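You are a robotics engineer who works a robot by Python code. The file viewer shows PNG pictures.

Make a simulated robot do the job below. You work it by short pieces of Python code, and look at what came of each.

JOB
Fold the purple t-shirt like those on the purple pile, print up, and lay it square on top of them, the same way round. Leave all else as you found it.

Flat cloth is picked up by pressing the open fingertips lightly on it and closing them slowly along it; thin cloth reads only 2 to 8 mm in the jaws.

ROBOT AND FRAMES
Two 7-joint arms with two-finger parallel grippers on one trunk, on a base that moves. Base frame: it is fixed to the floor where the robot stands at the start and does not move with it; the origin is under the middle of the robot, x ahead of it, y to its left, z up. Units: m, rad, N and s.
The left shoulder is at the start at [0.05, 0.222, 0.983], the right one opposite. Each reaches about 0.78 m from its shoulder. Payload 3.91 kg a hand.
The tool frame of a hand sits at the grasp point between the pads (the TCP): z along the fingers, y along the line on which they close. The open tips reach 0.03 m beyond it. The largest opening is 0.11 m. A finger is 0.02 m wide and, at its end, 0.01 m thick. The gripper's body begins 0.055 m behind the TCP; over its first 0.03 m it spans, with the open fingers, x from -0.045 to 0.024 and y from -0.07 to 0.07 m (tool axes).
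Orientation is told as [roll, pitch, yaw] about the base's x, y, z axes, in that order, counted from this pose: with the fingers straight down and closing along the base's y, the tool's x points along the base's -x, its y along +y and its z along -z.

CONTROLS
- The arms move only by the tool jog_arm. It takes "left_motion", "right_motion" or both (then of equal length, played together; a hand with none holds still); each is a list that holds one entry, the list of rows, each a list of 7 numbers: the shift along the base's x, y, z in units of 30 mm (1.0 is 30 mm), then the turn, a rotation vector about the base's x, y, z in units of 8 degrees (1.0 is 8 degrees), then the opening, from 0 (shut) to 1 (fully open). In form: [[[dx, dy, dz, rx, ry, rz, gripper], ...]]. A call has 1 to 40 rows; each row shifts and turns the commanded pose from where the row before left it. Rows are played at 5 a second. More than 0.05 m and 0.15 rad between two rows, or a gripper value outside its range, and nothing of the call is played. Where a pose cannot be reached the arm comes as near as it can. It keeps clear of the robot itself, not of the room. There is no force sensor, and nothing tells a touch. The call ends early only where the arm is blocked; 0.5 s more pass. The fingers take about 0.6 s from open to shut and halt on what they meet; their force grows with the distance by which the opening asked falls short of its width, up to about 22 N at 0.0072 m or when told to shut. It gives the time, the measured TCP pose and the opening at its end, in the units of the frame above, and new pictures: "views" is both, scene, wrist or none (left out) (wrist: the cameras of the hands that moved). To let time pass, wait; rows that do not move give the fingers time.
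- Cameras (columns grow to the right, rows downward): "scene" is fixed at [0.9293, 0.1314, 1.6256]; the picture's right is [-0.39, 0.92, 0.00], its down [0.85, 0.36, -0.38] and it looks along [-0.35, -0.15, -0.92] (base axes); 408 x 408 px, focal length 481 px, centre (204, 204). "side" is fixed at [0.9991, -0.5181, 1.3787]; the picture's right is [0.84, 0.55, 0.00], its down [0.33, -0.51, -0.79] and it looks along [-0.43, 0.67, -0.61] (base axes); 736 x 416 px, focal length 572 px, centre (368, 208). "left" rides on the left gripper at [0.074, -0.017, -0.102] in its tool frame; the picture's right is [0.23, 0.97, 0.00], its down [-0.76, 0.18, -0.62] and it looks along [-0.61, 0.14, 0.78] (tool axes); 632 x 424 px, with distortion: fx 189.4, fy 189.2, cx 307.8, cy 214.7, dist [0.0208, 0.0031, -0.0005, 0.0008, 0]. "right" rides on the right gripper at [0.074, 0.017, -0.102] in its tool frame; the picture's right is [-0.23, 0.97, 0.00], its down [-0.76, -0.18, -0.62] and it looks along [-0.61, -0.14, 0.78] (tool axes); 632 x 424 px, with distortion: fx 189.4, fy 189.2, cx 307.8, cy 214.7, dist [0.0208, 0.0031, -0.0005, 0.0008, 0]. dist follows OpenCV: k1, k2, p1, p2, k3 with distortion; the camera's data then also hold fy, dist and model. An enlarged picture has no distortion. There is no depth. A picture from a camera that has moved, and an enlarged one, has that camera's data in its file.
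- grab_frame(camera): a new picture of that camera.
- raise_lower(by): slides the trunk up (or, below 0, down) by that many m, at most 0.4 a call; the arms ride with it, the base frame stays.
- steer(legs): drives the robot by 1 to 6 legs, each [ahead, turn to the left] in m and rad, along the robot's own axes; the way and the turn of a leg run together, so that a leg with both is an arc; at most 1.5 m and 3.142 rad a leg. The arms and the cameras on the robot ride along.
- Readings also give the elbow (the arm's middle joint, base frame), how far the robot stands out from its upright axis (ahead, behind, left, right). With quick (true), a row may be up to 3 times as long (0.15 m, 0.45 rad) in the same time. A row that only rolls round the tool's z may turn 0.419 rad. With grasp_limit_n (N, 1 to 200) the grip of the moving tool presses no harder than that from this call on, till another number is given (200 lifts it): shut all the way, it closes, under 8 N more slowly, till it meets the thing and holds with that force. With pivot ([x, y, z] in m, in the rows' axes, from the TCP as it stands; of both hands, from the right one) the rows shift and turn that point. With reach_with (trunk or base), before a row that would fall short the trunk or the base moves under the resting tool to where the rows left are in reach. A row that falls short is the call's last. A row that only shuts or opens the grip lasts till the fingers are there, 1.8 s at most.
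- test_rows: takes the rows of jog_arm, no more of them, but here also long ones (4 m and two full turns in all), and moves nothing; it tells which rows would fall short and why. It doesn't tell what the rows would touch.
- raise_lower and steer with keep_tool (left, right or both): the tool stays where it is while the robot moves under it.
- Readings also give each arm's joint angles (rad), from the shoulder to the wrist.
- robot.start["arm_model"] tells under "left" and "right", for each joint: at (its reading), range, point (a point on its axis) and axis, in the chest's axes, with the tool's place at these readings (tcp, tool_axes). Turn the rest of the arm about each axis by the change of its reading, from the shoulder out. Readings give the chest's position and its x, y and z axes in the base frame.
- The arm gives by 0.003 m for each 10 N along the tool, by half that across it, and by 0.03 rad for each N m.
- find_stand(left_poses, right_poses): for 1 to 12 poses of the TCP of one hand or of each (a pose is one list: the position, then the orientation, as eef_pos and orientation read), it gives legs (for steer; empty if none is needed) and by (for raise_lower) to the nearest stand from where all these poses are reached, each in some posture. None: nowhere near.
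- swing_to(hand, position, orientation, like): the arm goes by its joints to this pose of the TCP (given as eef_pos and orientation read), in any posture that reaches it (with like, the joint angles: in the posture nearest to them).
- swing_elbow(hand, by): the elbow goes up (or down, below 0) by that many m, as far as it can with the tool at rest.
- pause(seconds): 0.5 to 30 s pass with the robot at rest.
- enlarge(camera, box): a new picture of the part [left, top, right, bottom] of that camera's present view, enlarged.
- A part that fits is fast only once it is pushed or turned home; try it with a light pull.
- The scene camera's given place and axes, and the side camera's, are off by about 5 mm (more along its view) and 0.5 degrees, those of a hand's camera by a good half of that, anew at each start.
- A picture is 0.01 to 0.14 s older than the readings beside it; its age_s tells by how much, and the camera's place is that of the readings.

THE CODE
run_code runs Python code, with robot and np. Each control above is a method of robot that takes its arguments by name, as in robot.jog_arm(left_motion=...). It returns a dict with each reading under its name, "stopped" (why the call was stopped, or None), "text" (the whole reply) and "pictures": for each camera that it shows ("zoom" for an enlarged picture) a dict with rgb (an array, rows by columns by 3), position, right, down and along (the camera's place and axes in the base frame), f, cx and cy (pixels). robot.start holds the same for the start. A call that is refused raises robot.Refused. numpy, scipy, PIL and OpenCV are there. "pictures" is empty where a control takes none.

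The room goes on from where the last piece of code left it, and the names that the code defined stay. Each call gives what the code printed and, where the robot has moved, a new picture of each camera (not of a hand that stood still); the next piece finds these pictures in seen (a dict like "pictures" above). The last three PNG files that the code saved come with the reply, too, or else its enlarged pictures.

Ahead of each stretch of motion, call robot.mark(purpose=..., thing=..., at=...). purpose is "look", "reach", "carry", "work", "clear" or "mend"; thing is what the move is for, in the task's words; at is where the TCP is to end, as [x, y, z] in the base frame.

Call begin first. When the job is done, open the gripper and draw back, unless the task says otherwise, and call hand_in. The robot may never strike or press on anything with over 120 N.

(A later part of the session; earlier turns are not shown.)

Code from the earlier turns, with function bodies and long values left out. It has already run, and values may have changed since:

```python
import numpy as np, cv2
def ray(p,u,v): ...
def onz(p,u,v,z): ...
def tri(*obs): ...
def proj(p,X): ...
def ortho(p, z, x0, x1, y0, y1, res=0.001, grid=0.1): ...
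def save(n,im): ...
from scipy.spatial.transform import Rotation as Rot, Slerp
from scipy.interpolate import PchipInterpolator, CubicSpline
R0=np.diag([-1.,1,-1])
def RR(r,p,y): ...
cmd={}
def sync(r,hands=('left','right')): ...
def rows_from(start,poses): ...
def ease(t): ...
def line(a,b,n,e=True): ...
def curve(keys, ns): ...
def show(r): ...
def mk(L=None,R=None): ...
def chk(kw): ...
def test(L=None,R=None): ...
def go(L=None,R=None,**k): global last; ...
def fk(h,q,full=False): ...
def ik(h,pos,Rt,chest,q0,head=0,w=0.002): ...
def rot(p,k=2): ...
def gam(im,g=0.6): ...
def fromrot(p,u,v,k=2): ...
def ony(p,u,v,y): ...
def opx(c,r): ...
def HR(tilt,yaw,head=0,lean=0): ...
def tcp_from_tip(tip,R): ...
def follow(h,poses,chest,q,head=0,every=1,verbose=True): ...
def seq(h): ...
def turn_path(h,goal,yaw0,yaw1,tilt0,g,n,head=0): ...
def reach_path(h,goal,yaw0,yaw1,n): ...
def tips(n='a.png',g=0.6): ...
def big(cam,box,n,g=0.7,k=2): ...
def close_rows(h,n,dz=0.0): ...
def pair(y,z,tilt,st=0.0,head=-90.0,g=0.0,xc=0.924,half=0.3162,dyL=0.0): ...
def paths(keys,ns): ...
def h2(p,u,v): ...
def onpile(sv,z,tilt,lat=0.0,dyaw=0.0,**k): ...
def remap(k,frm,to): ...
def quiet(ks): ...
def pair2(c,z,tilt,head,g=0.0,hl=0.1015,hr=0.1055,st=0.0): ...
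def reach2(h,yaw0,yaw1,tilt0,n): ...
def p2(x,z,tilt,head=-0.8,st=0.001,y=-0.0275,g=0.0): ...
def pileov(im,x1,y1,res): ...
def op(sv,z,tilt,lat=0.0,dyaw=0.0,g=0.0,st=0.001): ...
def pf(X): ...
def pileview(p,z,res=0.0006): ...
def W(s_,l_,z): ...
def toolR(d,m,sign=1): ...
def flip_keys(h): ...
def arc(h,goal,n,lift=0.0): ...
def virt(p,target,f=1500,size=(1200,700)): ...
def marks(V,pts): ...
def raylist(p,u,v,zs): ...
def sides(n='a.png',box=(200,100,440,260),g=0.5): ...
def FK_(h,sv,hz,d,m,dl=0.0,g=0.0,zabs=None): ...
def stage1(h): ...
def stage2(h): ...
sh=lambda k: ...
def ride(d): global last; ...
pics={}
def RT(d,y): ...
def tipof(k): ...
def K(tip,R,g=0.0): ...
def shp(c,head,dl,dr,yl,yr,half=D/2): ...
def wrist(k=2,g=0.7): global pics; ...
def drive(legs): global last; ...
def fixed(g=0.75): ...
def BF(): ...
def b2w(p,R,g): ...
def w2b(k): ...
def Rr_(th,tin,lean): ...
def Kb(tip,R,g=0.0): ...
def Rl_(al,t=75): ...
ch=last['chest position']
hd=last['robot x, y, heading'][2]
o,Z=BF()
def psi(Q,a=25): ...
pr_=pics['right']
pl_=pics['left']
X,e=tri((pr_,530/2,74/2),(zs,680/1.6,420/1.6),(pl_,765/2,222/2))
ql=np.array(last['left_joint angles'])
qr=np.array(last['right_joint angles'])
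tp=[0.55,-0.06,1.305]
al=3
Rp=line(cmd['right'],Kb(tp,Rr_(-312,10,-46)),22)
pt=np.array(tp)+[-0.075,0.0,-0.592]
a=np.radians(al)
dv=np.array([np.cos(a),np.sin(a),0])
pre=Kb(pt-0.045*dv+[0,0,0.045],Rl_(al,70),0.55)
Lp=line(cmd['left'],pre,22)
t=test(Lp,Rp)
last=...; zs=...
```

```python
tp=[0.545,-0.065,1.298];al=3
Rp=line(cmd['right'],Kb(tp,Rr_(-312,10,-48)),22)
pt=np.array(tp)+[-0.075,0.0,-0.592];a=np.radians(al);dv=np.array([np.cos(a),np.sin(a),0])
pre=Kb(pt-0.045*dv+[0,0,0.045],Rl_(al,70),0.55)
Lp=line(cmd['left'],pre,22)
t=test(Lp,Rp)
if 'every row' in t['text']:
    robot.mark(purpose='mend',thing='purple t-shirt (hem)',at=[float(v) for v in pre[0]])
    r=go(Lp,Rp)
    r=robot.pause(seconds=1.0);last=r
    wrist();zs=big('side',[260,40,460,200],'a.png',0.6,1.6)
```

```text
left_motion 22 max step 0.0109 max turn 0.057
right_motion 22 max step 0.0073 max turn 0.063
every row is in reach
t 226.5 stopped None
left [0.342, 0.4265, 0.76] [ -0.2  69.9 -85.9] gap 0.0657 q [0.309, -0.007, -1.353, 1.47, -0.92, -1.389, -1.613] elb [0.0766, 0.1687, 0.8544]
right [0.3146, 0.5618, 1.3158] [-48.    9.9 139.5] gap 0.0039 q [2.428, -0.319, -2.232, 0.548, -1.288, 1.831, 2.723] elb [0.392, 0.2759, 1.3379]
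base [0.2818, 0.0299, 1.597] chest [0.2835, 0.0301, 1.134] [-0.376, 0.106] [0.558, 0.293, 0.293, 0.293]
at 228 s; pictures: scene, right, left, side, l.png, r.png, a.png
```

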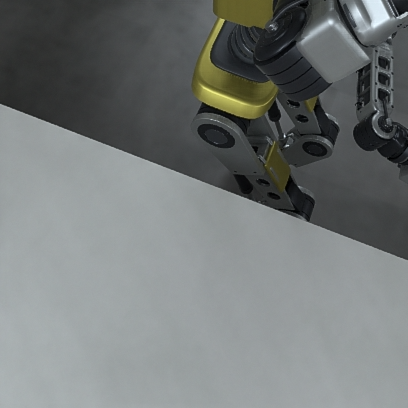

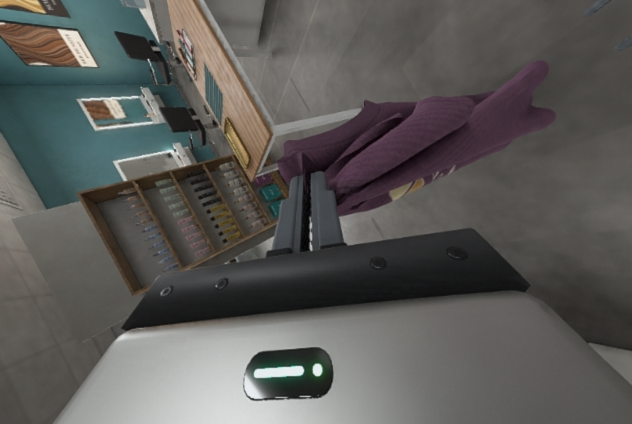

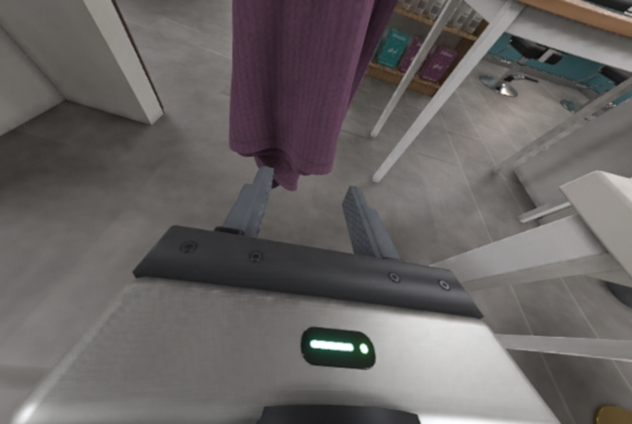

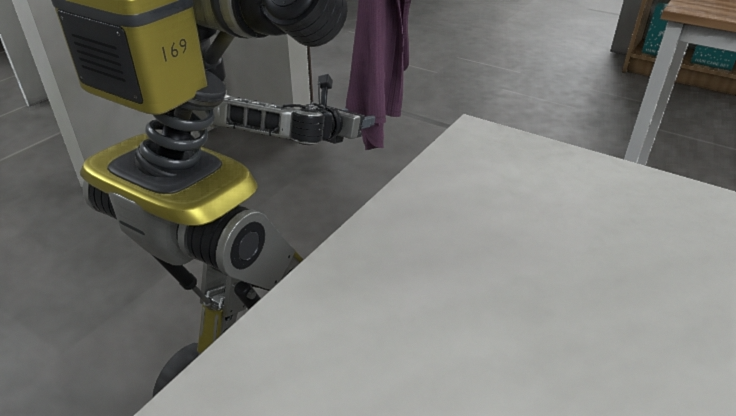

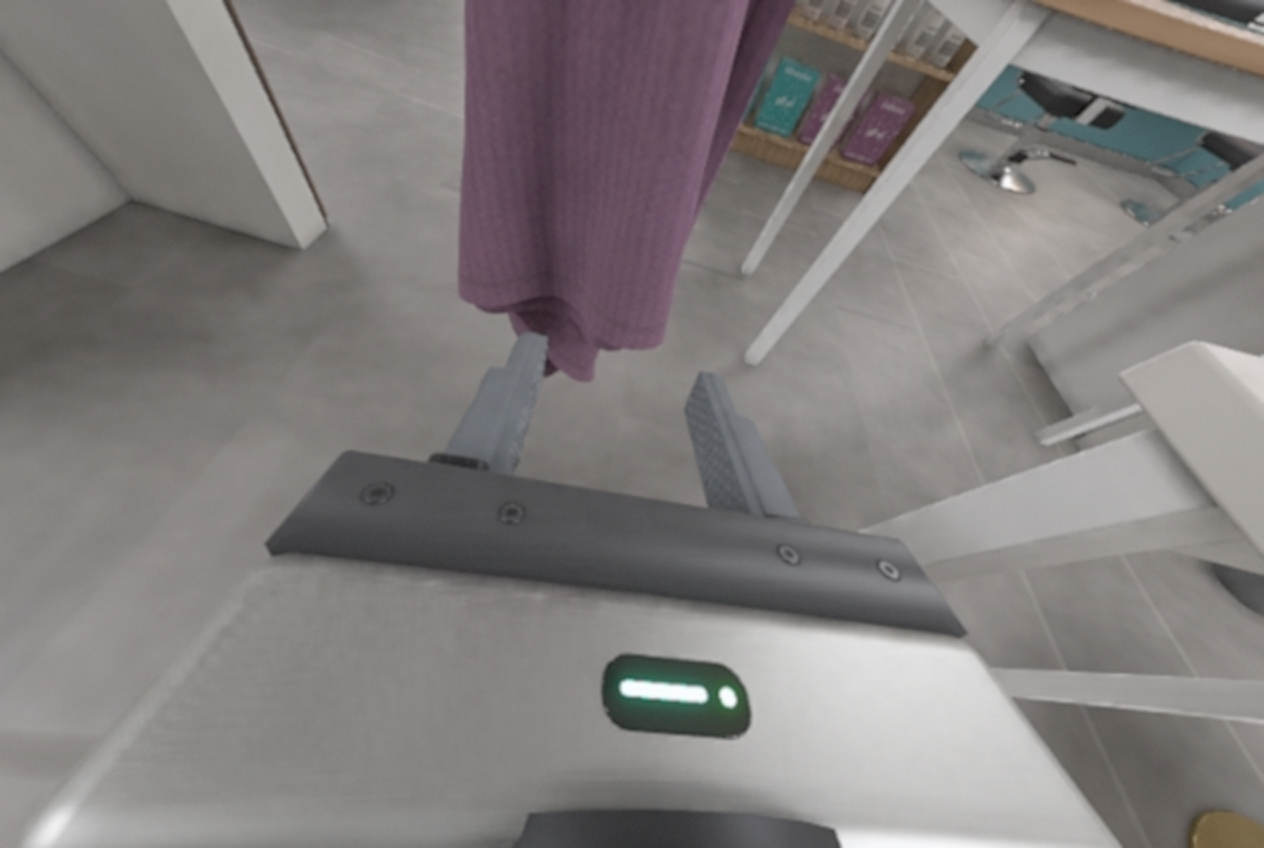

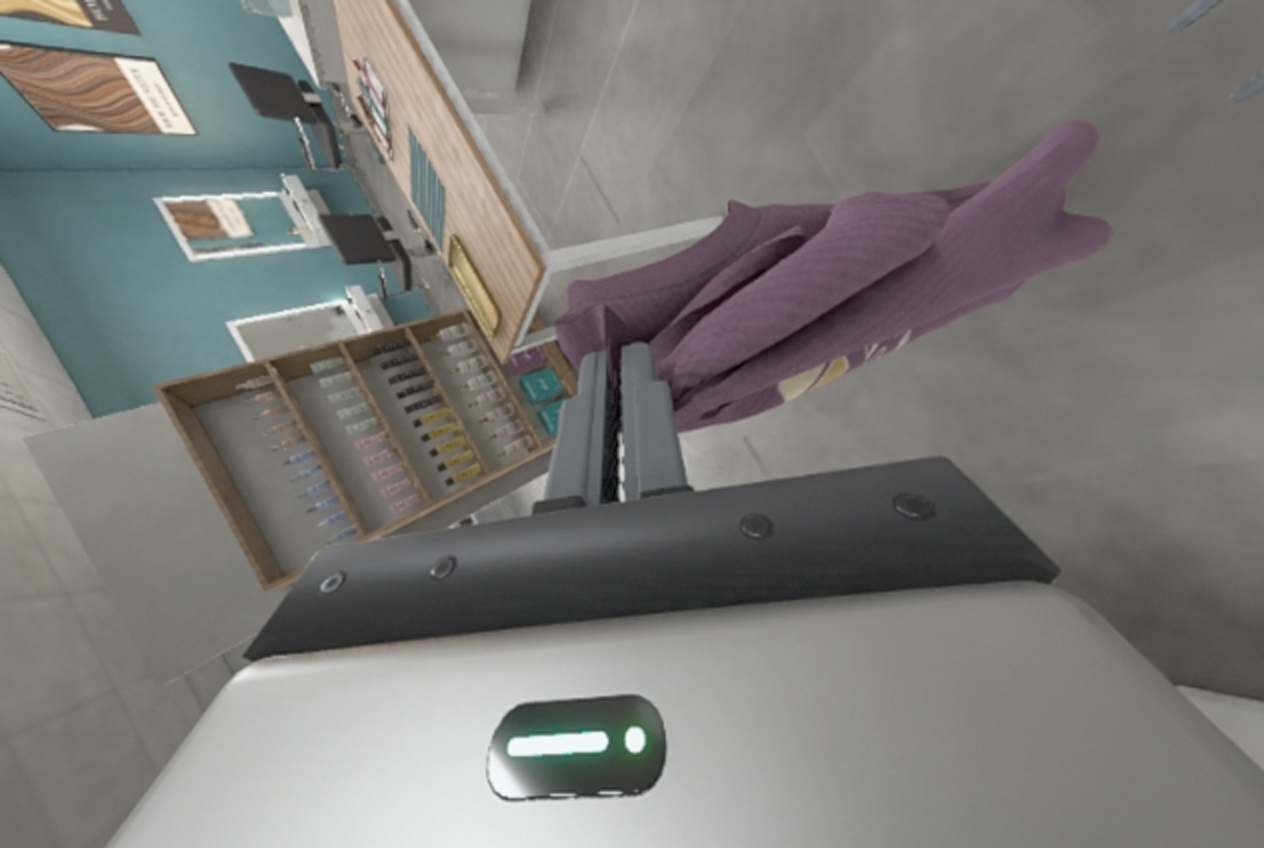

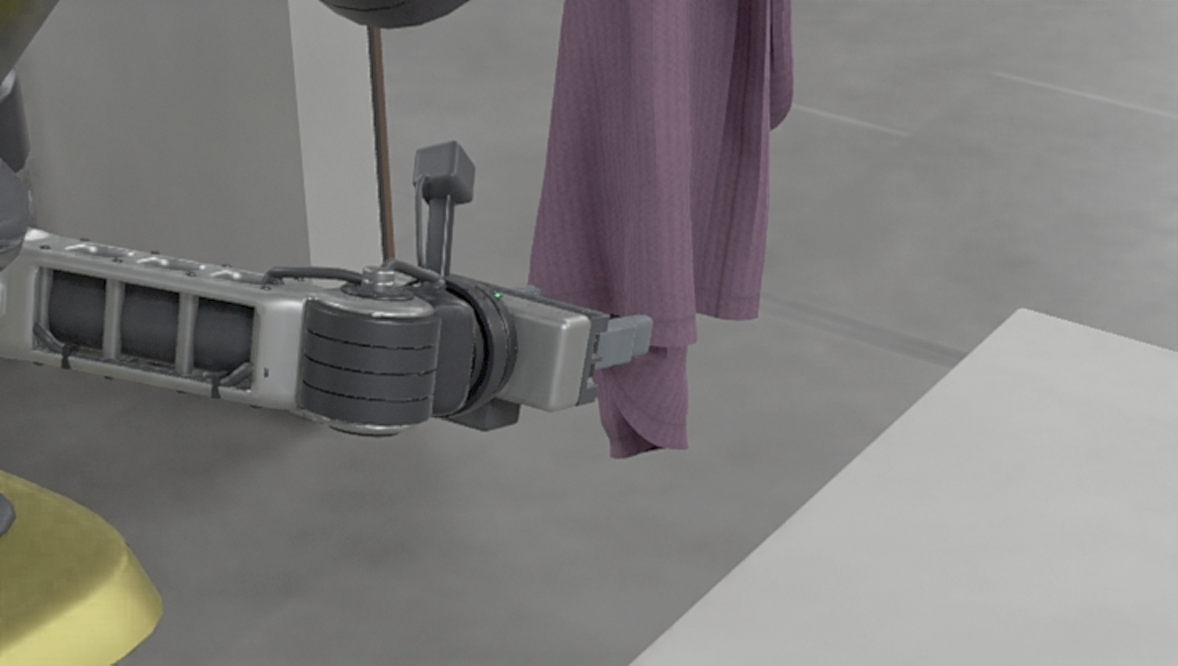

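```python
zs=big('side',[330,80,420,160],'a.png',0.6,1.6)
zr=big('right',[490,40,590,140],'b.png',0.6,2)
zl=big('left',[215,100,375,215],'c.png',0.6,2)
```

```text
at 228 s; pictures: a.png, b.png, c.png
```

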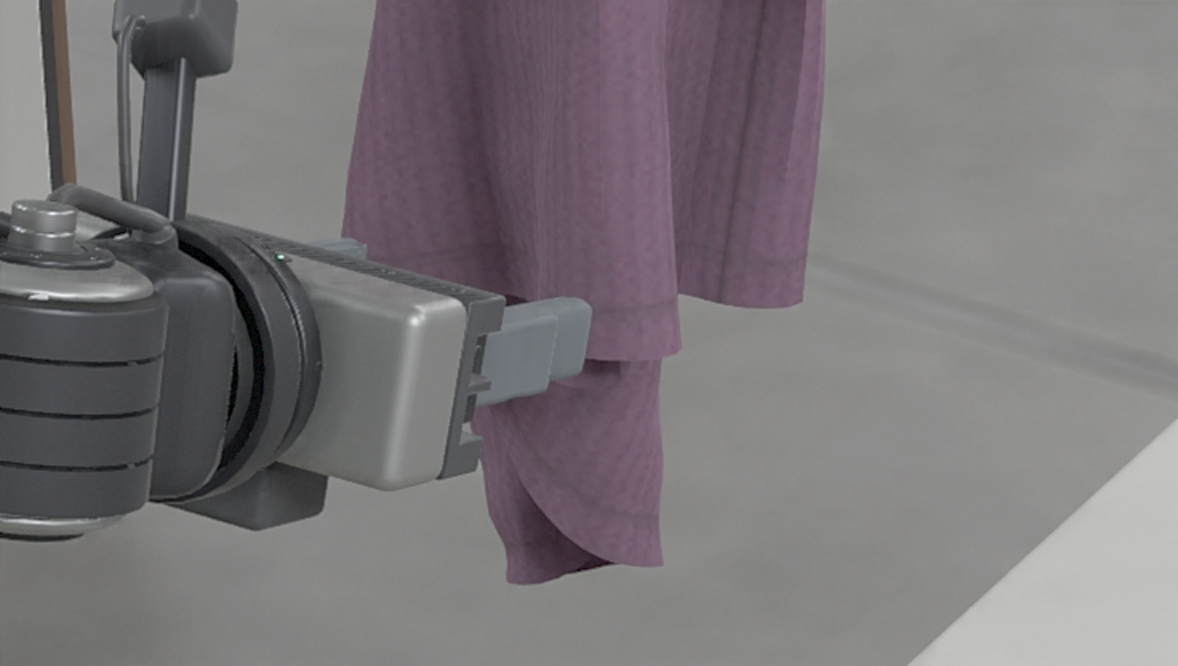

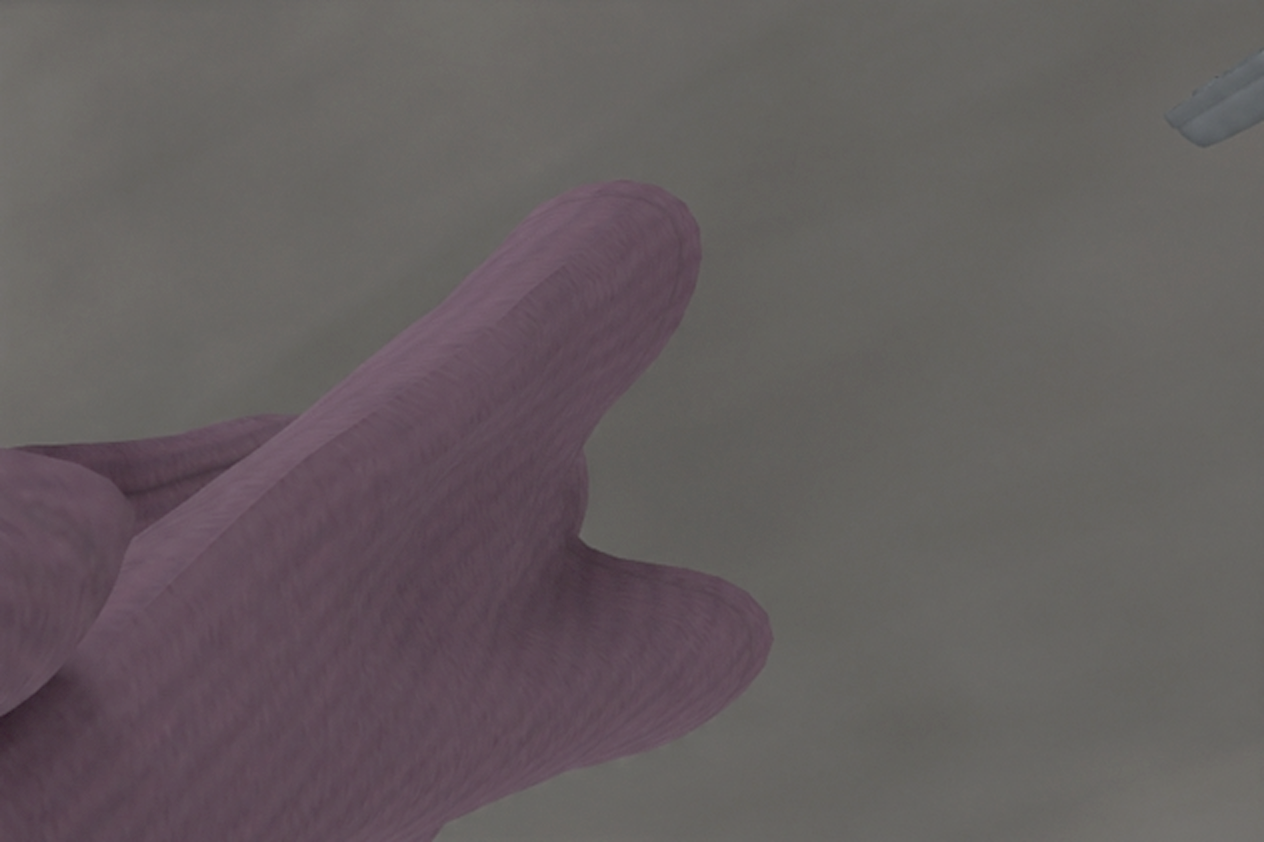

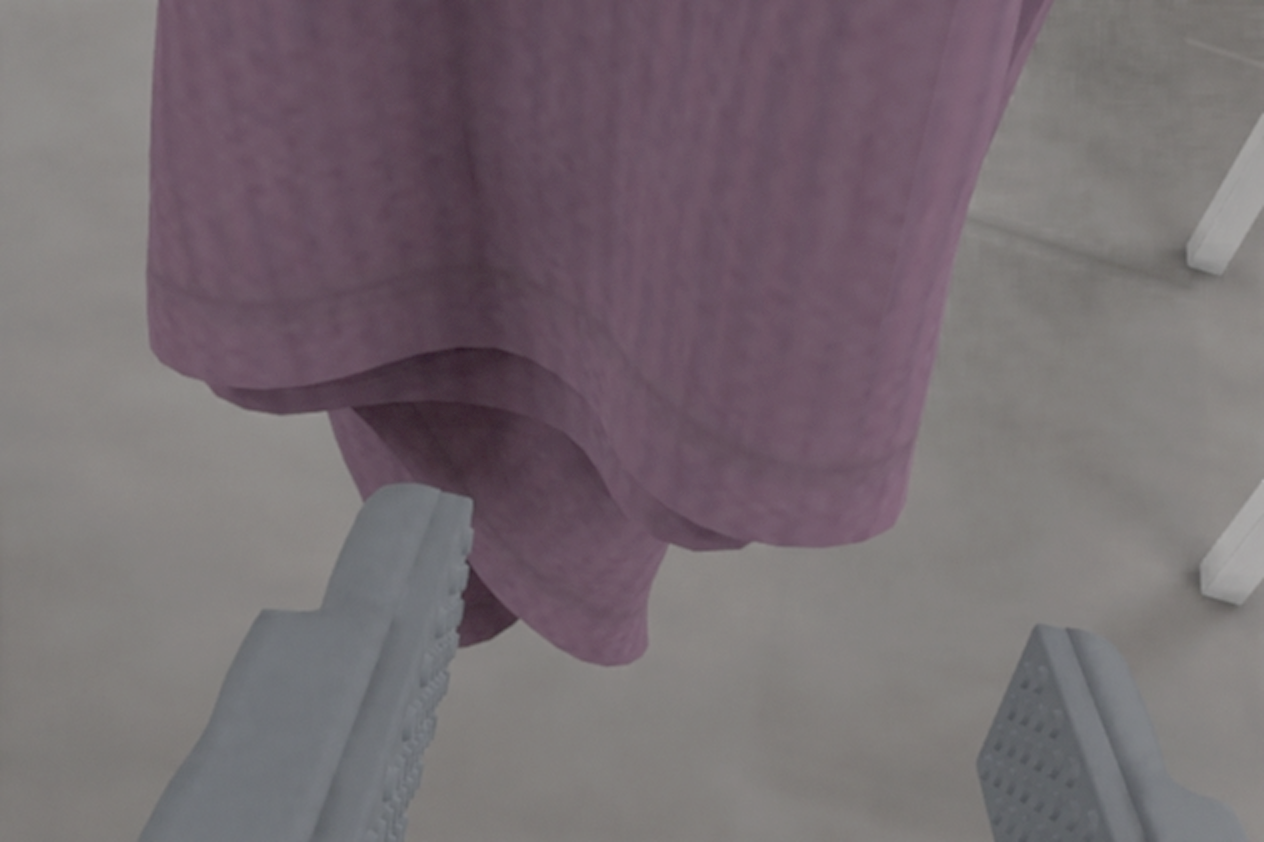

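```python
tob=lambda X: Z.inv().apply(np.array(X)-o)
X,e=tri((zr,672/2,196/2),(zs,635/1.6,360/1.6),(zl,850/2,543/2));print('tip',tob(X).round(3),e)
X1,e=tri((zr,580/2,540/2),(zl,480/2,348/2));print('valley',tob(X1).round(3),e)
X2,e=tri((zr,770/2,635/2),(zl,165/2,365/2));print('p1',tob(X2).round(3),e)
for uv in [(480,265),(560,195),(620,180),(690,215),(695,280),(640,370),(585,445),(580,540),(700,570),(770,635),(280,413)]:
    print(uv,tob(onz(zr,uv[0]/2,uv[1]/2,X[2])).round(3))
for uv in [(165,365),(300,388),(480,348),(580,390),(630,475),(720,535),(810,548),(890,525)]:
    print('L',uv,tob(onz(zl,uv[0]/2,uv[1]/2,X[2])).round(3))
print('lefttip',tob(tipof(cmd['left'])).round(3), 'in right cam',tob(onz(zr,1180/2,130/2,tipof(cmd['left'])[2]+0.005)).round(3))
```

```text
tip [ 0.478 -0.087  0.71 ] [0.0107, 0.0076, 0.0036]
valley [ 0.516 -0.021  0.698] [0.004, 0.004]
p1 [0.501 0.026 0.69 ] [0.0019, 0.0019]
(480, 265) [ 0.502 -0.09   0.71 ]
(560, 195) [ 0.486 -0.093  0.71 ]
(620, 180) [ 0.478 -0.087  0.71 ]
(690, 215) [ 0.473 -0.071  0.71 ]
(695, 280) [ 0.477 -0.057  0.71 ]
(640, 370) [ 0.491 -0.046  0.71 ]
(585, 445) [ 0.505 -0.037  0.71 ]
(580, 540) [ 0.514 -0.017  0.71 ]
(700, 570) [0.501 0.004 0.71 ]
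(770, 635) [0.498 0.026 0.71 ]
(280, 413) [ 0.544 -0.088  0.71 ]
L (165, 365) [0.482 0.015 0.71 ]
L (300, 388) [ 0.484 -0.004  0.71 ]
L (480, 348) [ 0.503 -0.027  0.71 ]
L (580, 390) [ 0.499 -0.044  0.71 ]
L (630, 475) [ 0.483 -0.054  0.71 ]
L (720, 535) [ 0.476 -0.07   0.71 ]
L (810, 548) [ 0.478 -0.084  0.71 ]
L (890, 525) [ 0.487 -0.096  0.71 ]
lefttip [ 0.425 -0.067  0.751] in right cam [ 0.419 -0.03   0.756]
at 228 s; pictures: none, as the robot has not moved
```

```python
ql=np.array(last['left_joint angles']);qr=np.array(last['right_joint angles'])
gp=np.array([0.507,-0.071,0.730]);al=12;tl=76
a=np.radians(al);dv=np.array([np.cos(a),np.sin(a),0])
mid=Kb(gp-0.05*dv+[0,0,0.006],Rl_(al-2,tl-2),0.62);gr=Kb(gp,Rl_(al,tl),0.6)
Lg=curve([cmd['left'],mid,gr],[4,6])
R0t=tob(tipof(cmd['right']));R1t=np.array([0.46,-0.29,1.37])
def swing(s):
    Rt=R0t*(1-s)+R1t*s
    ph=np.pi/2*s;u=np.array([(gp-R0t)[0]/0.57*(1-s)-0.12*np.sin(np.pi*s),np.sin(ph),-np.cos(ph)]);u/=np.linalg.norm(u)
    Lt=Rt+(0.571+0.009*s)*u
    f=min(1,s/0.55);f=f*f*(3-2*f)*0.5+f*0.5
    Rl=Rot.from_euler('y',-35*s*s,degrees=True)*Rot.from_euler('x',s*(tl),degrees=True)*Rl_(al+(-90-al)*f,tl)
    Rr=Rr_(-312+42*s,10*(1-s),-48+13*s)
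    return Kb(Lt,Rl),Kb(Rt,Rr)
print(w2b(swing(1)[0])[1].as_matrix().round(2),HR(35,90).as_matrix().round(2),w2b(swing(1)[1])[1].as_matrix().round(2))
N=30;ss=[ease(i/N) for i in range(1,N+1)]
Ls=[swing(s)[0] for s in ss];Rs=[swing(s)[1] for s in ss]
t=test(Lg+[[k[0],k[1],0.6] for k in Ls],[cmd['right']]*10+Rs)
q=follow('left',Lg+Ls,ch,ql,hd,3)
q=follow('right',Rs,ch,qr,hd,6)
```

```text
[[ 0.   -0.82 -0.57]
 [ 1.    0.    0.  ]
 [ 0.   -0.57  0.82]] [[ 0.   -0.82 -0.57]
 [ 1.    0.    0.  ]
 [ 0.   -0.57  0.82]] [[-0.   -0.82 -0.57]
 [ 1.   -0.   -0.  ]
 [-0.   -0.57  0.82]]
left_motion 40 max step 0.0349 max turn 0.16
right_motion 40 max step 0.0112 max turn 0.032
left hand would fall short: row 23, 24, 25, 26, 27, 28, 29, 30, 31, 32, 33, 34, 35, 36, 37, 38, 39, 40 (row 23: joint 3 at its end (1 is at the shoulder); short by 0.025 m and 0.105 rad; another posture of the arm reaches the last pose; with reach_with the robot looks for a place from which the rows are in reach)
0 [0.347 0.437 0.756] [ 0.32 -0.05 -1.35  1.38 -0.94 -1.39 -1.57] 0.0 elbow [0.15 0.19 0.85]
3 [0.357 0.462 0.744] [ 0.37 -0.18 -1.33  1.12 -1.   -1.4  -1.44] 0.0 elbow [0.16 0.15 0.87]
6 [0.356 0.486 0.739] [ 0.42 -0.23 -1.31  0.99 -1.   -1.35 -1.38] 0.0 elbow [0.17 0.14 0.87]
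9 [0.346 0.51  0.737] [ 0.46 -0.24 -1.29  0.9  -0.99 -1.31 -1.33] 0.0 elbow [0.18 0.13 0.88]
12 [0.295 0.492 0.743] [ 0.41  0.05 -1.33  1.3  -0.96 -1.28 -1.52] 0.0 elbow [0.17 0.22 0.86]
15 [0.231 0.469 0.764] [ 0.44  0.45 -1.4   1.73 -0.85 -1.11 -1.7 ] 0.0 elbow [0.17 0.33 0.88]
18 [0.157 0.448 0.806] [ 0.63  0.94 -1.48  2.06 -0.58 -0.69 -1.88] 0.0 elbow [0.16 0.45 0.98]
21 [0.085 0.436 0.871] [ 1.8   1.21 -2.44  2.14  0.06 -0.09 -2.27] 0.0001 elbow [0.17 0.5  1.15]
24 [0.028 0.432 0.955] [ 2.27  1.3  -2.49  2.01 -0.94  0.76 -1.26] 0.0 elbow [0.13 0.51 1.18]
27 [-0.012  0.43   1.05 ] [ 2.55  1.32 -2.42  1.95 -0.99  1.17 -1.16] 0.0 elbow [0.11 0.51 1.2 ]
30 [-0.035  0.434  1.152] [ 2.74  1.22 -2.32  1.84 -1.01  1.39 -1.09] 0.0 elbow [0.11 0.5  1.23]
33 [-0.04   0.444  1.249] [ 2.83  1.03 -2.25  1.64 -1.    1.51 -1.09] 0.0 elbow [0.11 0.47 1.29]
36 [-0.033  0.456  1.333] [ 2.86  0.82 -2.2   1.41 -1.01  1.59 -1.12] 0.0 elbow [0.12 0.43 1.34]
39 [-0.02   0.465  1.395] [ 2.86  0.64 -2.17  1.18 -1.03  1.64 -1.17] 0.0 elbow [0.13 0.39 1.37]
0 [0.32  0.56  1.319] [ 2.45 -0.29 -2.22  0.6  -1.28  1.82  2.73] 0.0 elbow [ 0.24 -0.12  1.34]
6 [0.361 0.545 1.332] [ 2.59 -0.05 -2.16  0.96 -1.25  1.71  2.76] 0.0 elbow [ 0.21 -0.19  1.38]
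12 [0.417 0.526 1.35 ] [ 2.69  0.22 -2.11  1.2  -1.24  1.63  2.64] 0.0 elbow [ 0.19 -0.27  1.39]
18 [0.478 0.506 1.369] [ 2.75  0.46 -2.07  1.29 -1.21  1.61  2.42] 0.0 elbow [ 0.16 -0.34  1.38]
24 [0.531 0.489 1.385] [ 2.78  0.61 -2.03  1.25 -1.16  1.66  2.17] 0.0 elbow [ 0.15 -0.38  1.37]
at 228 s; pictures: scene, side
```

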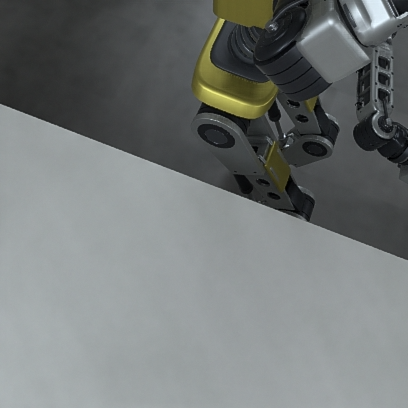

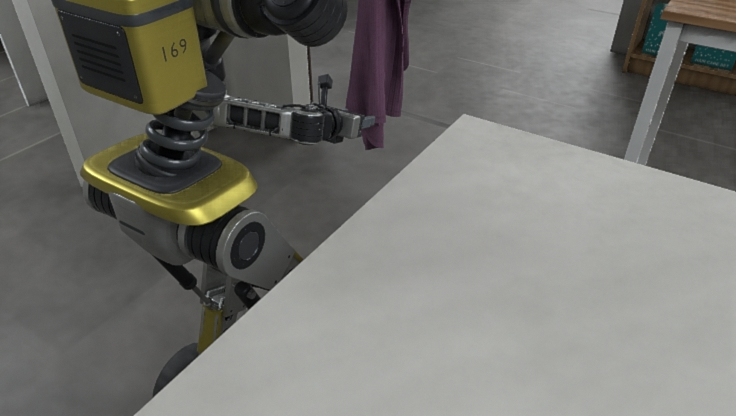

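```python
Lg=curve([cmd['left'],mid,gr],[4,6])
Lg+=[[gr[0],gr[1],0.6*(1-i/8)] for i in range(1,9)]+[[gr[0],gr[1],0.0]]*2
t=test(Lg,None)
robot.mark(purpose='mend',thing='purple t-shirt (hem)',at=[float(v) for v in gr[0]])
r=go(Lg,None)
zs=big('side',[330,80,420,160],'a.png',0.6,1.6)
zr=big('right',[490,40,590,140],'b.png',0.6,2)
zl=big('left',[215,100,395,260],'c.png',0.6,2)
```

```text
left_motion 20 max step 0.0118 max turn 0.035
every row is in reach
t 233.4 stopped None
left [0.3481, 0.5096, 0.7369] [  0.6  76.3 -76. ] gap 0.0037 q [0.545, -0.234, -1.442, 0.885, -0.84, -1.377, -1.274] elb [0.1438, 0.2291, 0.8914]
right [0.3145, 0.5618, 1.3153] [-47.9  10.  139.4] gap 0.0039 q [2.428, -0.319, -2.232, 0.546, -1.288, 1.831, 2.723] elb [0.392, 0.2759, 1.3379]
base [0.2818, 0.0299, 1.597] chest [0.2835, 0.0302, 1.134] [-0.376, 0.106] [0.558, 0.293, 0.293, 0.293]
at 233 s; pictures: scene, left, side, a.png, b.png, c.png
```

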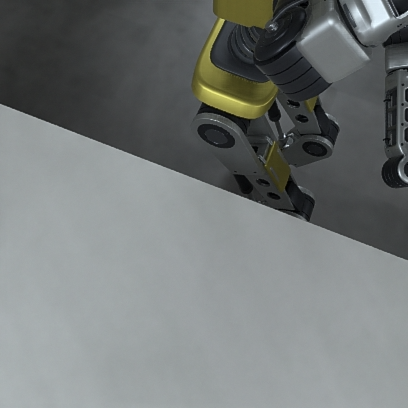

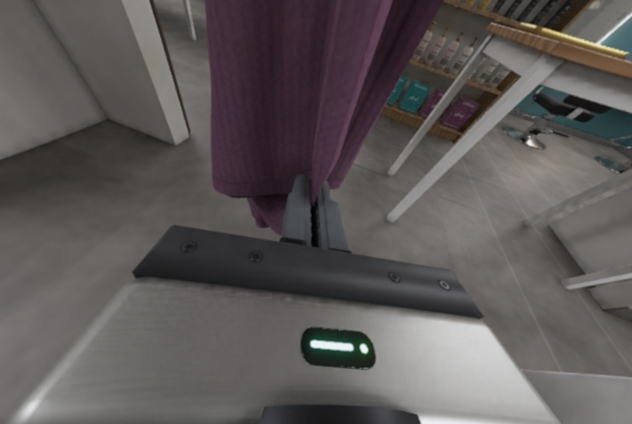

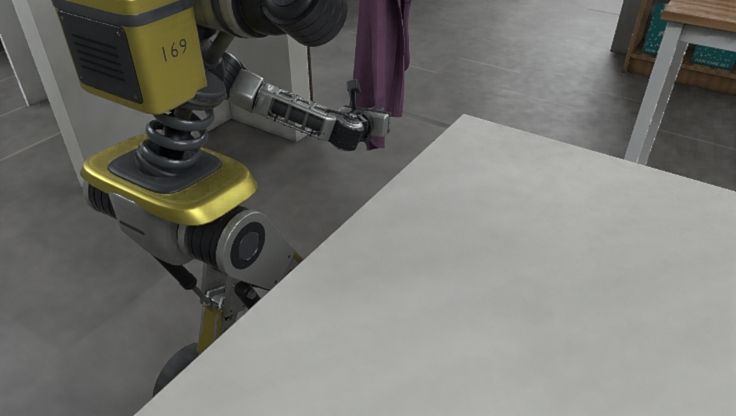

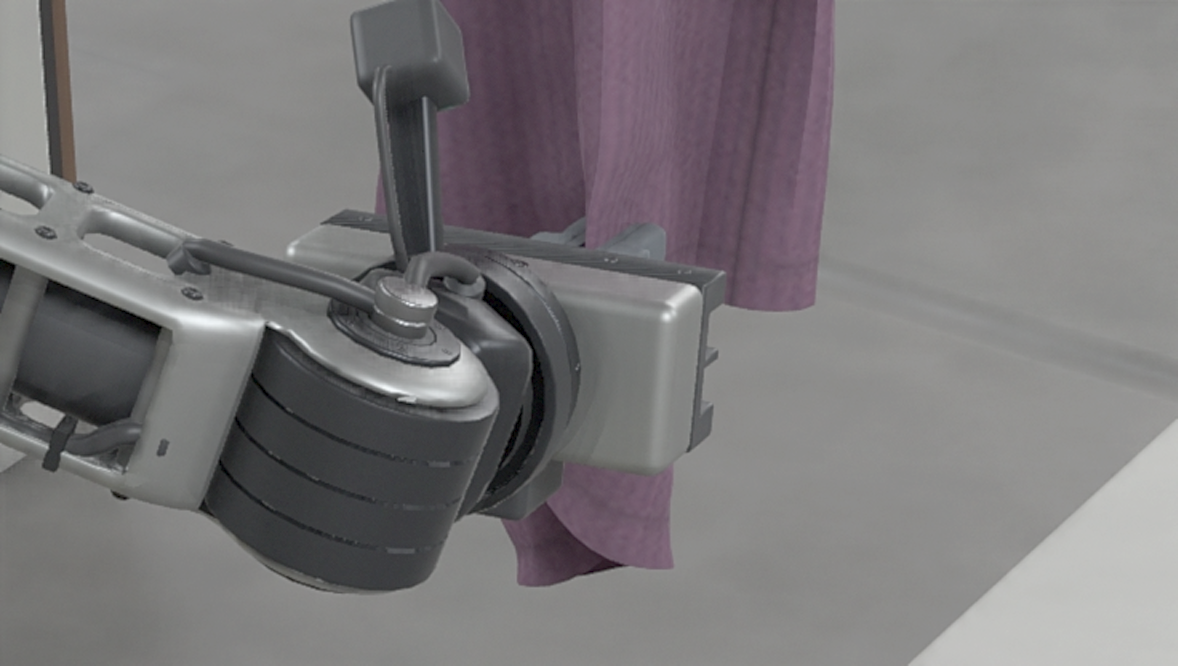

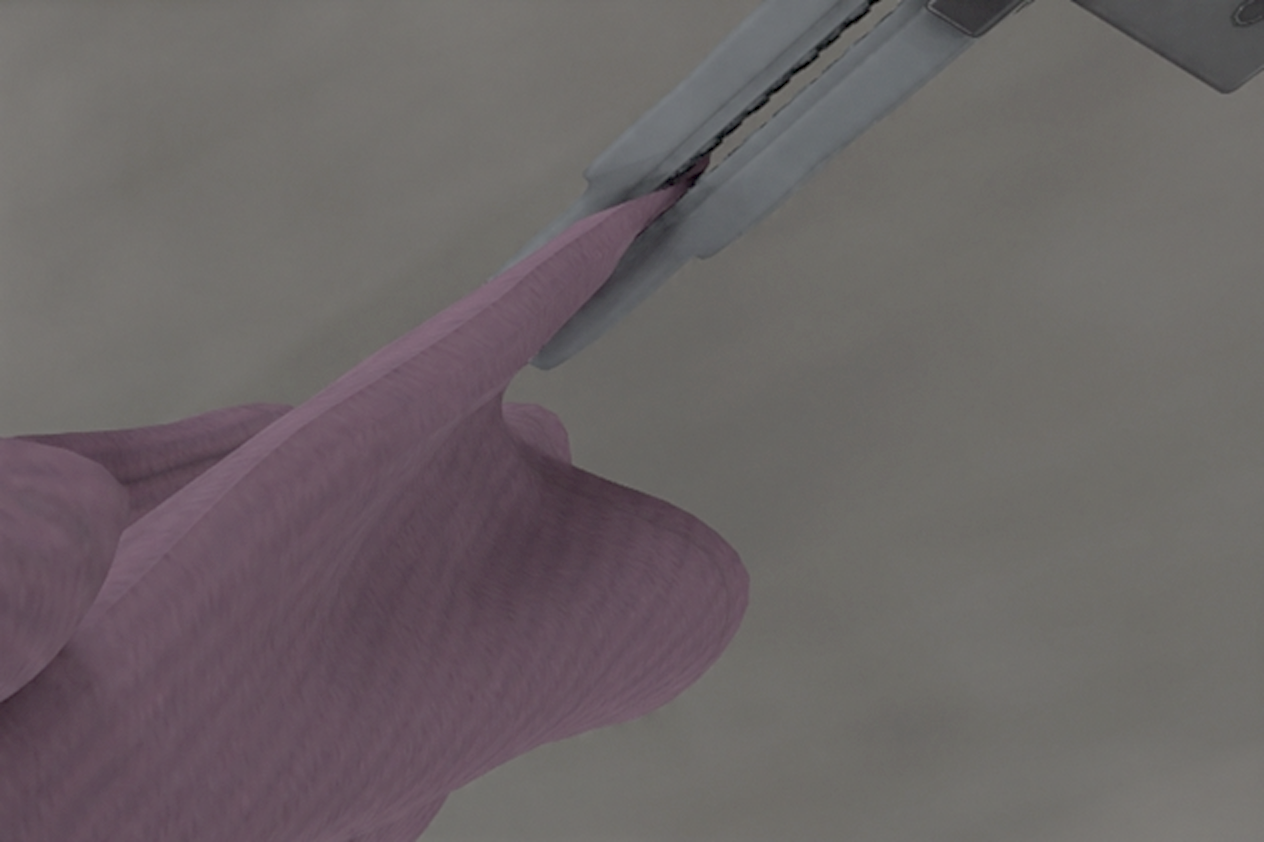

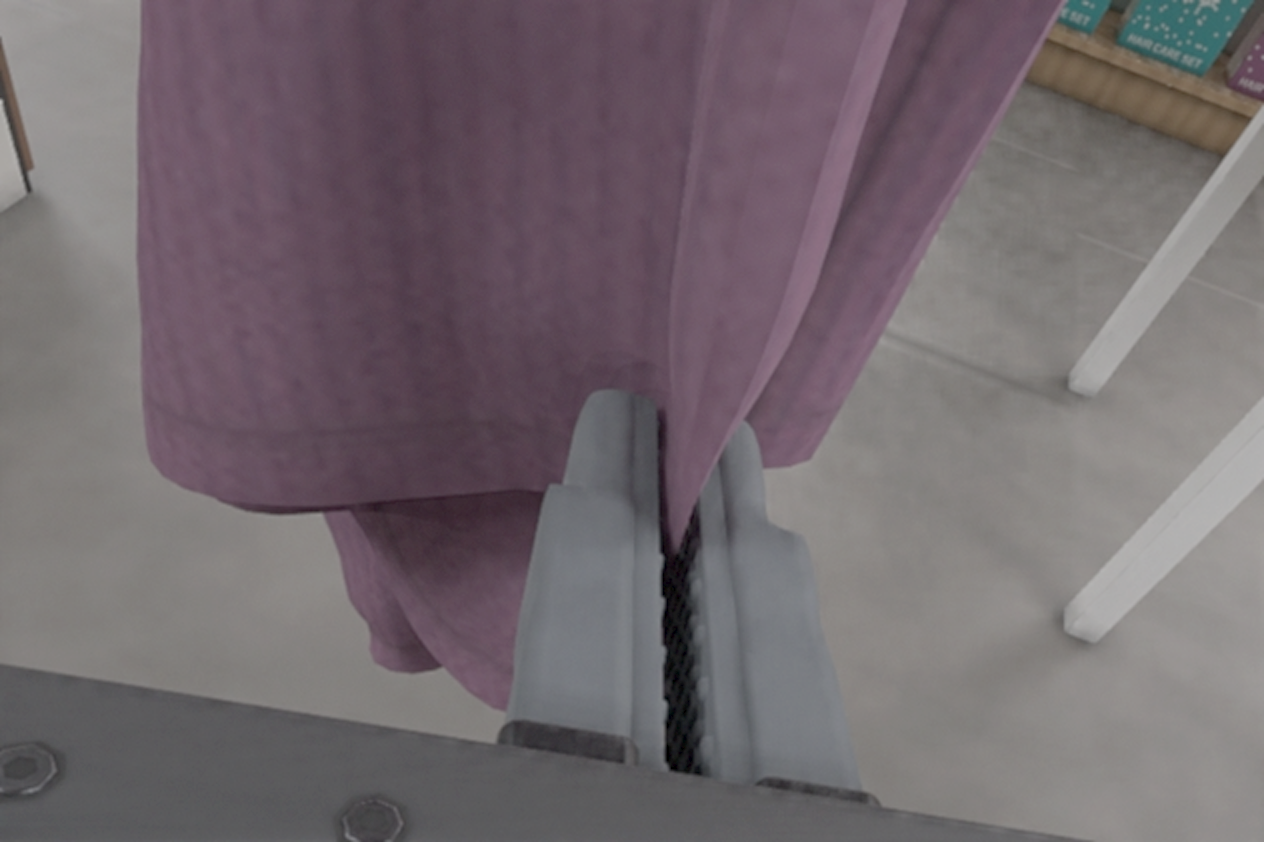

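```python
ql=np.array(last['left_joint angles']);qr=np.array(last['right_joint angles'])
def tryswing(a1,a2,p1,p2,ns):
    keys=[{'left':Kb(p1,Rl_(a1,72)),'right':Kb([0.47,-0.09,1.29],Rr_(-305,10,-45))},
      {'left':Kb(p2,Rl_(a2,64)),'right':Kb([0.455,-0.13,1.29],Rr_(-298,8,-42))},
      {'left':Kb([0.40,0.255,0.94],Rot.from_euler('y',-12,degrees=True)*Rl_(-80,50)),'right':Kb([0.45,-0.19,1.29],Rr_(-290,5,-40))},
      {'left':Kb([0.43,0.30,1.15],Rot.from_euler('y',-25,degrees=True)*Rl_(-88,24)),'right':Kb([0.45,-0.245,1.32],Rr_(-280,2,-37))},
      {'left':Kb([0.46,0.29,1.37],HR(35,90)),'right':Kb([0.46,-0.29,1.37],HR(35,-270))}]
    Lp,Rp=paths(keys,ns)
    print(np.round([np.linalg.norm(tipof(a)-tipof(b)) for a,b in zip(Lp,Rp)],3))
    t=test(Lp,Rp);return Lp,Rp,t
Lp,Rp,t=tryswing(-50,-68,[0.36,0.07,0.755],[0.39,0.16,0.805],[14,6,6,7,7])
q=follow('left',Lp,ch,ql,hd,3)
```

```text
[0.569 0.569 0.569 0.569 0.569 0.569 0.568 0.568 0.568 0.568 0.568 0.568
 0.568 0.569 0.57  0.569 0.568 0.568 0.568 0.569 0.57  0.57  0.57  0.57
 0.57  0.568 0.567 0.567 0.567 0.568 0.569 0.57  0.571 0.572 0.573 0.575
 0.577 0.578 0.579 0.58 ]
left_motion 40 max step 0.0329 max turn 0.077
right_motion 40 max step 0.0114 max turn 0.027
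left hand would fall short: row 22, 23, 24, 25, 26, 27, 28, 29, 30, 31, 32, 33, 34, 35, 36, 37, 38, 39, 40 (row 22: joint 3, 5 at its end (1 is at the shoulder); short by 0.012 m and 0.035 rad; another posture of the arm reaches the last pose; with reach_with the robot looks for a place from which the rows are in reach)
0 [0.337 0.49  0.737] [ 0.51 -0.1  -1.48  1.1  -0.84 -1.39 -1.34] 0.0 elbow [0.2  0.17 0.88]
3 [0.306 0.439 0.74 ] [ 0.48  0.19 -1.58  1.51 -0.86 -1.32 -1.41] 0.0 elbow [0.19 0.26 0.87]
6 [0.272 0.402 0.745] [ 0.51  0.45 -1.68  1.77 -0.9  -1.17 -1.4 ] 0.0 elbow [0.18 0.33 0.89]
9 [0.234 0.38  0.752] [ 0.59  0.69 -1.77  1.92 -0.99 -0.93 -1.32] 0.0 elbow [0.18 0.4  0.93]
12 [0.195 0.37  0.761] [ 0.68  0.91 -1.82  1.98 -1.21 -0.62 -1.1 ] 0.0 elbow [0.17 0.45 0.98]
15 [0.151 0.377 0.776] [ 0.86  1.08 -1.88  1.97 -1.64 -0.36 -0.64] 0.0 elbow [0.16 0.48 1.03]
18 [0.103 0.4   0.806] [ 1.45  1.11 -2.39  1.92 -2.26 -0.39  0.15] 0.0 elbow [0.19 0.48 1.1 ]
21 [0.052 0.409 0.854] [ 1.79  1.23 -2.57  1.92 -2.86 -0.45  0.69] 0.0095 elbow [0.16 0.5  1.14]
22 [0.035 0.41  0.878] [ 1.82  1.28 -2.57  1.91 -2.86 -0.49  0.65] 0.0309 elbow [0.15 0.5  1.14]
23 [0.018 0.411 0.904] [ 1.85  1.31 -2.57  1.88 -2.86 -0.54  0.62] 0.0524 elbow [0.14 0.51 1.14]
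24 [0.004 0.413 0.931] [ 1.89  1.32 -2.57  1.85 -2.86 -0.61  0.61] 0.0729 elbow [0.14 0.51 1.14]
25 [-0.006  0.415  0.958] [ 1.94  1.31 -2.57  1.8  -2.86 -0.69  0.61] 0.0912 elbow [0.14 0.51 1.15]
26 [-0.014  0.417  0.986] [ 2.    1.32 -2.57  1.81 -2.86 -0.68  0.61] 0.1105 elbow [0.13 0.51 1.15]
27 [-0.021  0.42   1.015] [ 2.06  1.32 -2.57  1.79 -2.86 -0.69  0.62] 0.1294 elbow [0.13 0.51 1.16]
28 [-0.027  0.424  1.046] [ 2.13  1.29 -2.57  1.73 -2.86 -0.76  0.66] 0.1475 elbow [0.14 0.5  1.17]
29 [-0.033  0.428  1.078] [ 2.18  1.2  -2.57  1.58 -2.86 -0.95  0.75] 0.1638 elbow [0.16 0.5  1.19]
30 [-0.037  0.432  1.111] [ 2.22  1.07 -2.57  1.36 -2.86 -1.21  0.89] 0.1773 elbow [0.18 0.48 1.21]
31 [-0.04   0.436  1.143] [ 2.23  0.91 -2.57  1.04 -2.86 -1.53  1.05] 0.1869 elbow [0.21 0.45 1.24]
32 [-0.041  0.44   1.175] [ 1.99  0.57 -2.57  0.16 -2.86 -2.01  1.22] 0.1858 elbow [0.29 0.37 1.22]
33 [-0.041  0.443  1.206] [ 2.01  0.52 -2.57  0.03 -2.86 -2.01  1.27] 0.186 elbow [0.3  0.36 1.23]
34 [-0.04   0.447  1.237] [ 2.09  0.5  -2.57  0.03 -2.86 -2.01  1.31] 0.1858 elbow [0.29 0.36 1.25]
35 [-0.038  0.45   1.269] [ 2.16  0.48 -2.57  0.03 -2.86 -2.01  1.36] 0.1857 elbow [0.28 0.35 1.27]
36 [-0.035  0.454  1.3  ] [ 2.22  0.46 -2.57  0.03 -2.86 -2.01  1.4 ] 0.186 elbow [0.28 0.34 1.28]
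37 [-0.031  0.458  1.331] [ 2.28  0.43 -2.57  0.03 -2.86 -2.01  1.44] 0.1871 elbow [0.27 0.34 1.3 ]
38 [-0.026  0.461  1.363] [ 2.34  0.41 -2.57  0.03 -2.86 -2.01  1.47] 0.1894 elbow [0.26 0.33 1.31]
39 [-0.02   0.465  1.395] [ 2.39  0.38 -2.57  0.03 -2.86 -2.01  1.5 ] 0.1933 elbow [0.25 0.32 1.33]
at 233 s; pictures: scene, side
```

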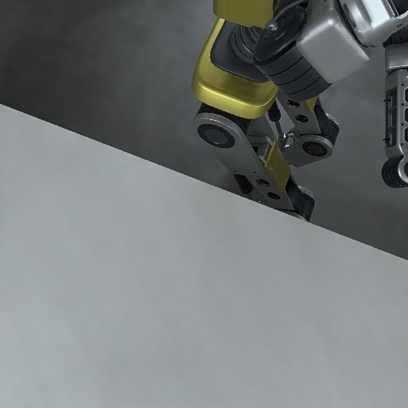

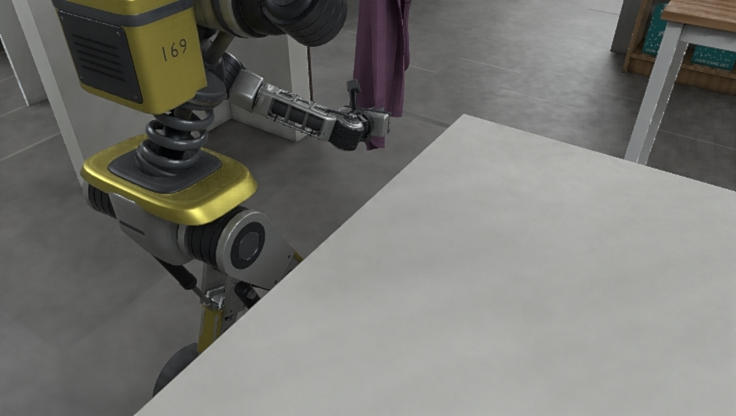

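```python
def fkw(h,q):
    P,Q=fk(h,q);Rb=Rot.from_euler('z',hd);return [Rb.apply(P)+np.array(ch),Rb*Rot.from_matrix(Q@R0),0.0]
kA=Kb([0.40,0.255,0.94],Rot.from_euler('y',-12,degrees=True)*Rl_(-80,50))
kB=Kb([0.43,0.30,1.15],Rot.from_euler('y',-25,degrees=True)*Rl_(-88,24))
kC=Kb([0.46,0.29,1.37],HR(35,90))
qA,e=ik('left',kA[0],kA[1],ch,np.array([1.42,1.5,-1.8,1.95,-0.6,0.7,-1.5]),hd);print(qA.round(2),e)
qB,e=ik('left',kB[0],kB[1],ch,qA,hd);qC,e=ik('left',kC[0],kC[1],ch,qB,hd);print(qB.round(2),qC.round(2),e)
qM=(ql+qA)/2+np.array([-0.15,0.1,0,0.35,0,0,0])
Pq=PchipInterpolator([0,11,22,31,40],np.array([ql,qM,qA,qB,qC]))
off=cmd['left'][0]-fkw('left',ql)[0];print('off',off)
Lp=[];Rp=[]
R0t=tob(tipof(cmd['right']));R1t=np.array([0.46,-0.29,1.37])
for i in range(1,41):
    k=fkw('left',Pq(i));k[0]=k[0]+off*max(0,1-i/15);Lp.append(k)
    Lt=tob(tipof(k));s=i/40;D=0.569+0.011*s**3
    Rt=R0t*(1-s)+R1t*s;Rt[0]=R0t[0]+(R1t[0]-R0t[0])*min(1,s*2.5)
    if s<0.6: Rt[2]=Lt[2]+np.sqrt(max(D*D-(Rt[0]-Lt[0])**2-(Rt[1]-Lt[1])**2,0))
    else:
        u=Rt-Lt;Rt=Lt+u/np.linalg.norm(u)*D
    Rp.append(Kb(Rt,Rr_(-312+42*s,10*(1-s),-48+13*s)))
    if i%2==0: print(i,Lt.round(3),(Z.inv()*k[1]).as_euler('xyz',degrees=True).round(0),Rt.round(3))
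t=test(Lp,Rp)
```

```text
[ 1.51  1.55 -1.72  1.96 -0.78  0.86 -1.49] 8.481105770508938e-06
[ 2.07  1.34 -1.46  1.82 -1.15  1.52 -1.03] [ 2.53  0.72 -1.54  1.18 -1.42  1.91 -1.08] 4.1527864827261315e-05
off [-0.002   0.0002 -0.    ]
2 [ 0.527 -0.068  0.737] [  11.   77. -171.] [ 0.534 -0.076  1.305]
4 [ 0.533 -0.062  0.754] [  15.   77. -179.] [ 0.524 -0.088  1.322]
6 [ 0.526 -0.052  0.775] [ 11.  78. 165.] [ 0.513 -0.099  1.342]
8 [ 0.512 -0.033  0.795] [ -0.  78. 142.] [ 0.503 -0.11   1.359]
10 [ 0.497 -0.003  0.809] [-12.  75. 121.] [ 0.492 -0.121  1.366]
12 [0.487 0.041 0.816] [-19.  70. 108.] [ 0.481 -0.132  1.359]
14 [0.477 0.102 0.828] [-21.  63. 101.] [ 0.471 -0.144  1.342]
16 [0.461 0.165 0.849] [-20.  58.  97.] [ 0.46  -0.155  1.32 ]
18 [0.44  0.217 0.877] [-19.  54.  95.] [ 0.46  -0.166  1.299]
20 [0.417 0.248 0.908] [-19.  52.  92.] [ 0.46  -0.178  1.286]
22 [0.4   0.255 0.94 ] [-19.  51.  85.] [ 0.46  -0.189  1.294]
24 [0.396 0.255 0.979] [-20.  48.  79.] [ 0.458 -0.189  1.333]
26 [0.405 0.264 1.026] [-21.  41.  77.] [ 0.46  -0.209  1.343]
28 [0.417 0.279 1.079] [-23.  33.  79.] [ 0.46  -0.224  1.349]
30 [0.427 0.294 1.13 ] [-26.  26.  81.] [ 0.46  -0.234  1.352]
32 [0.433 0.305 1.169] [-28.  19.  81.] [ 0.46  -0.239  1.353]
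34 [0.442 0.313 1.215] [-30.  13.  82.] [ 0.46  -0.245  1.356]
36 [0.452 0.313 1.266] [-32.   8.  84.] [ 0.46  -0.256  1.361]
38 [0.458 0.306 1.32 ] [-34.   4.  87.] [ 0.46  -0.271  1.366]
40 [0.46 0.29 1.37] [-35.   0.  90.] [ 0.46 -0.29  1.37]
left_motion 40 max step 0.0344 max turn 0.116
right_motion 40 max step 0.0272 max turn 0.02
every row is in reach
at 233 s; pictures: scene, side
```

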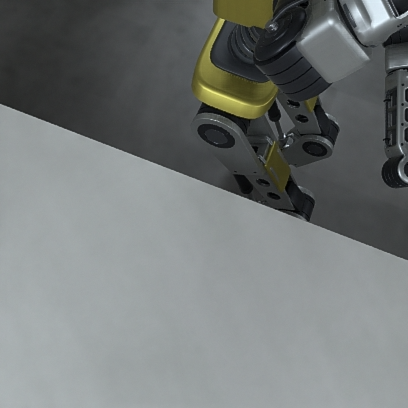

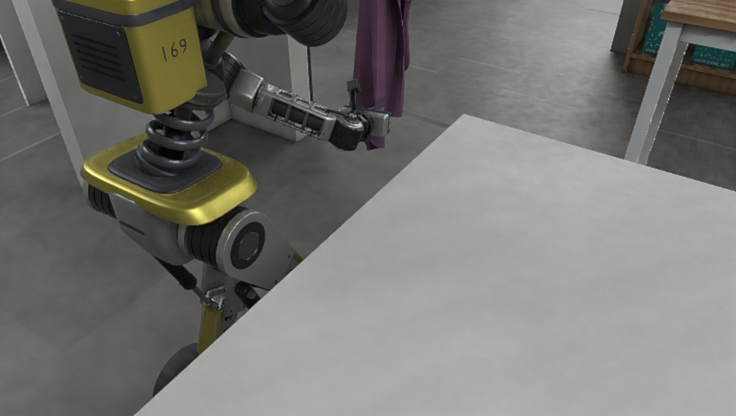

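```python
zc_=PchipInterpolator([0,20,30,40],[R0t[2],1.284,1.325,1.37]);Rp=[]
for i in range(1,41):
    s=i/40;Rt=R0t*(1-s)+R1t*s;Rt[0]=R0t[0]+(R1t[0]-R0t[0])*ease(min(1,s*2));Rt[2]=zc_(i)
    Rp.append(Kb(Rt,Rr_(-312+42*s,10*(1-s),-48+13*s)))
print(np.round([np.linalg.norm(tipof(a)-tipof(b)) for a,b in zip(Lp,Rp)],3))
t=test(Lp,Rp)
if 'every row' in t['text']:
    robot.mark(purpose='mend',thing='purple t-shirt',at=[float(v) for v in Lp[-1][0]])
    r=go(Lp,Rp);wrist();zs=big('side',[100,0,500,226],'a.png',0.6,1.6)
```

```text
[0.565 0.558 0.549 0.538 0.527 0.515 0.506 0.498 0.493 0.491 0.494 0.5
 0.508 0.518 0.529 0.54  0.551 0.559 0.566 0.569 0.569 0.566 0.562 0.557
 0.555 0.553 0.554 0.556 0.559 0.564 0.569 0.575 0.58  0.583 0.586 0.587
 0.587 0.586 0.583 0.58 ]
left_motion 40 max step 0.0344 max turn 0.116
right_motion 40 max step 0.0082 max turn 0.02
every row is in reach
t 241.9 stopped None
left [-0.0163, 0.4634, 1.3931] [ -34.7   -0.1 -178.5] gap 0.0037 q [2.536, 0.723, -1.555, 1.203, -1.407, 1.906, -1.059] elb [-0.1249, 0.2044, 1.3335]
right [0.5595, 0.4808, 1.3928] [ -34.8   -0.1 -178.7] gap 0.0039 q [2.735, 0.689, -1.925, 1.196, -1.185, 1.738, 2.035] elb [0.6762, 0.1922, 1.3526]
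base [0.2818, 0.0299, 1.597] chest [0.2829, 0.0301, 1.134] [-0.376, 0.106] [0.471, 0.293, 0.464, 0.466]
at 243 s; pictures: scene, right, left, side, l.png, r.png, a.png
```

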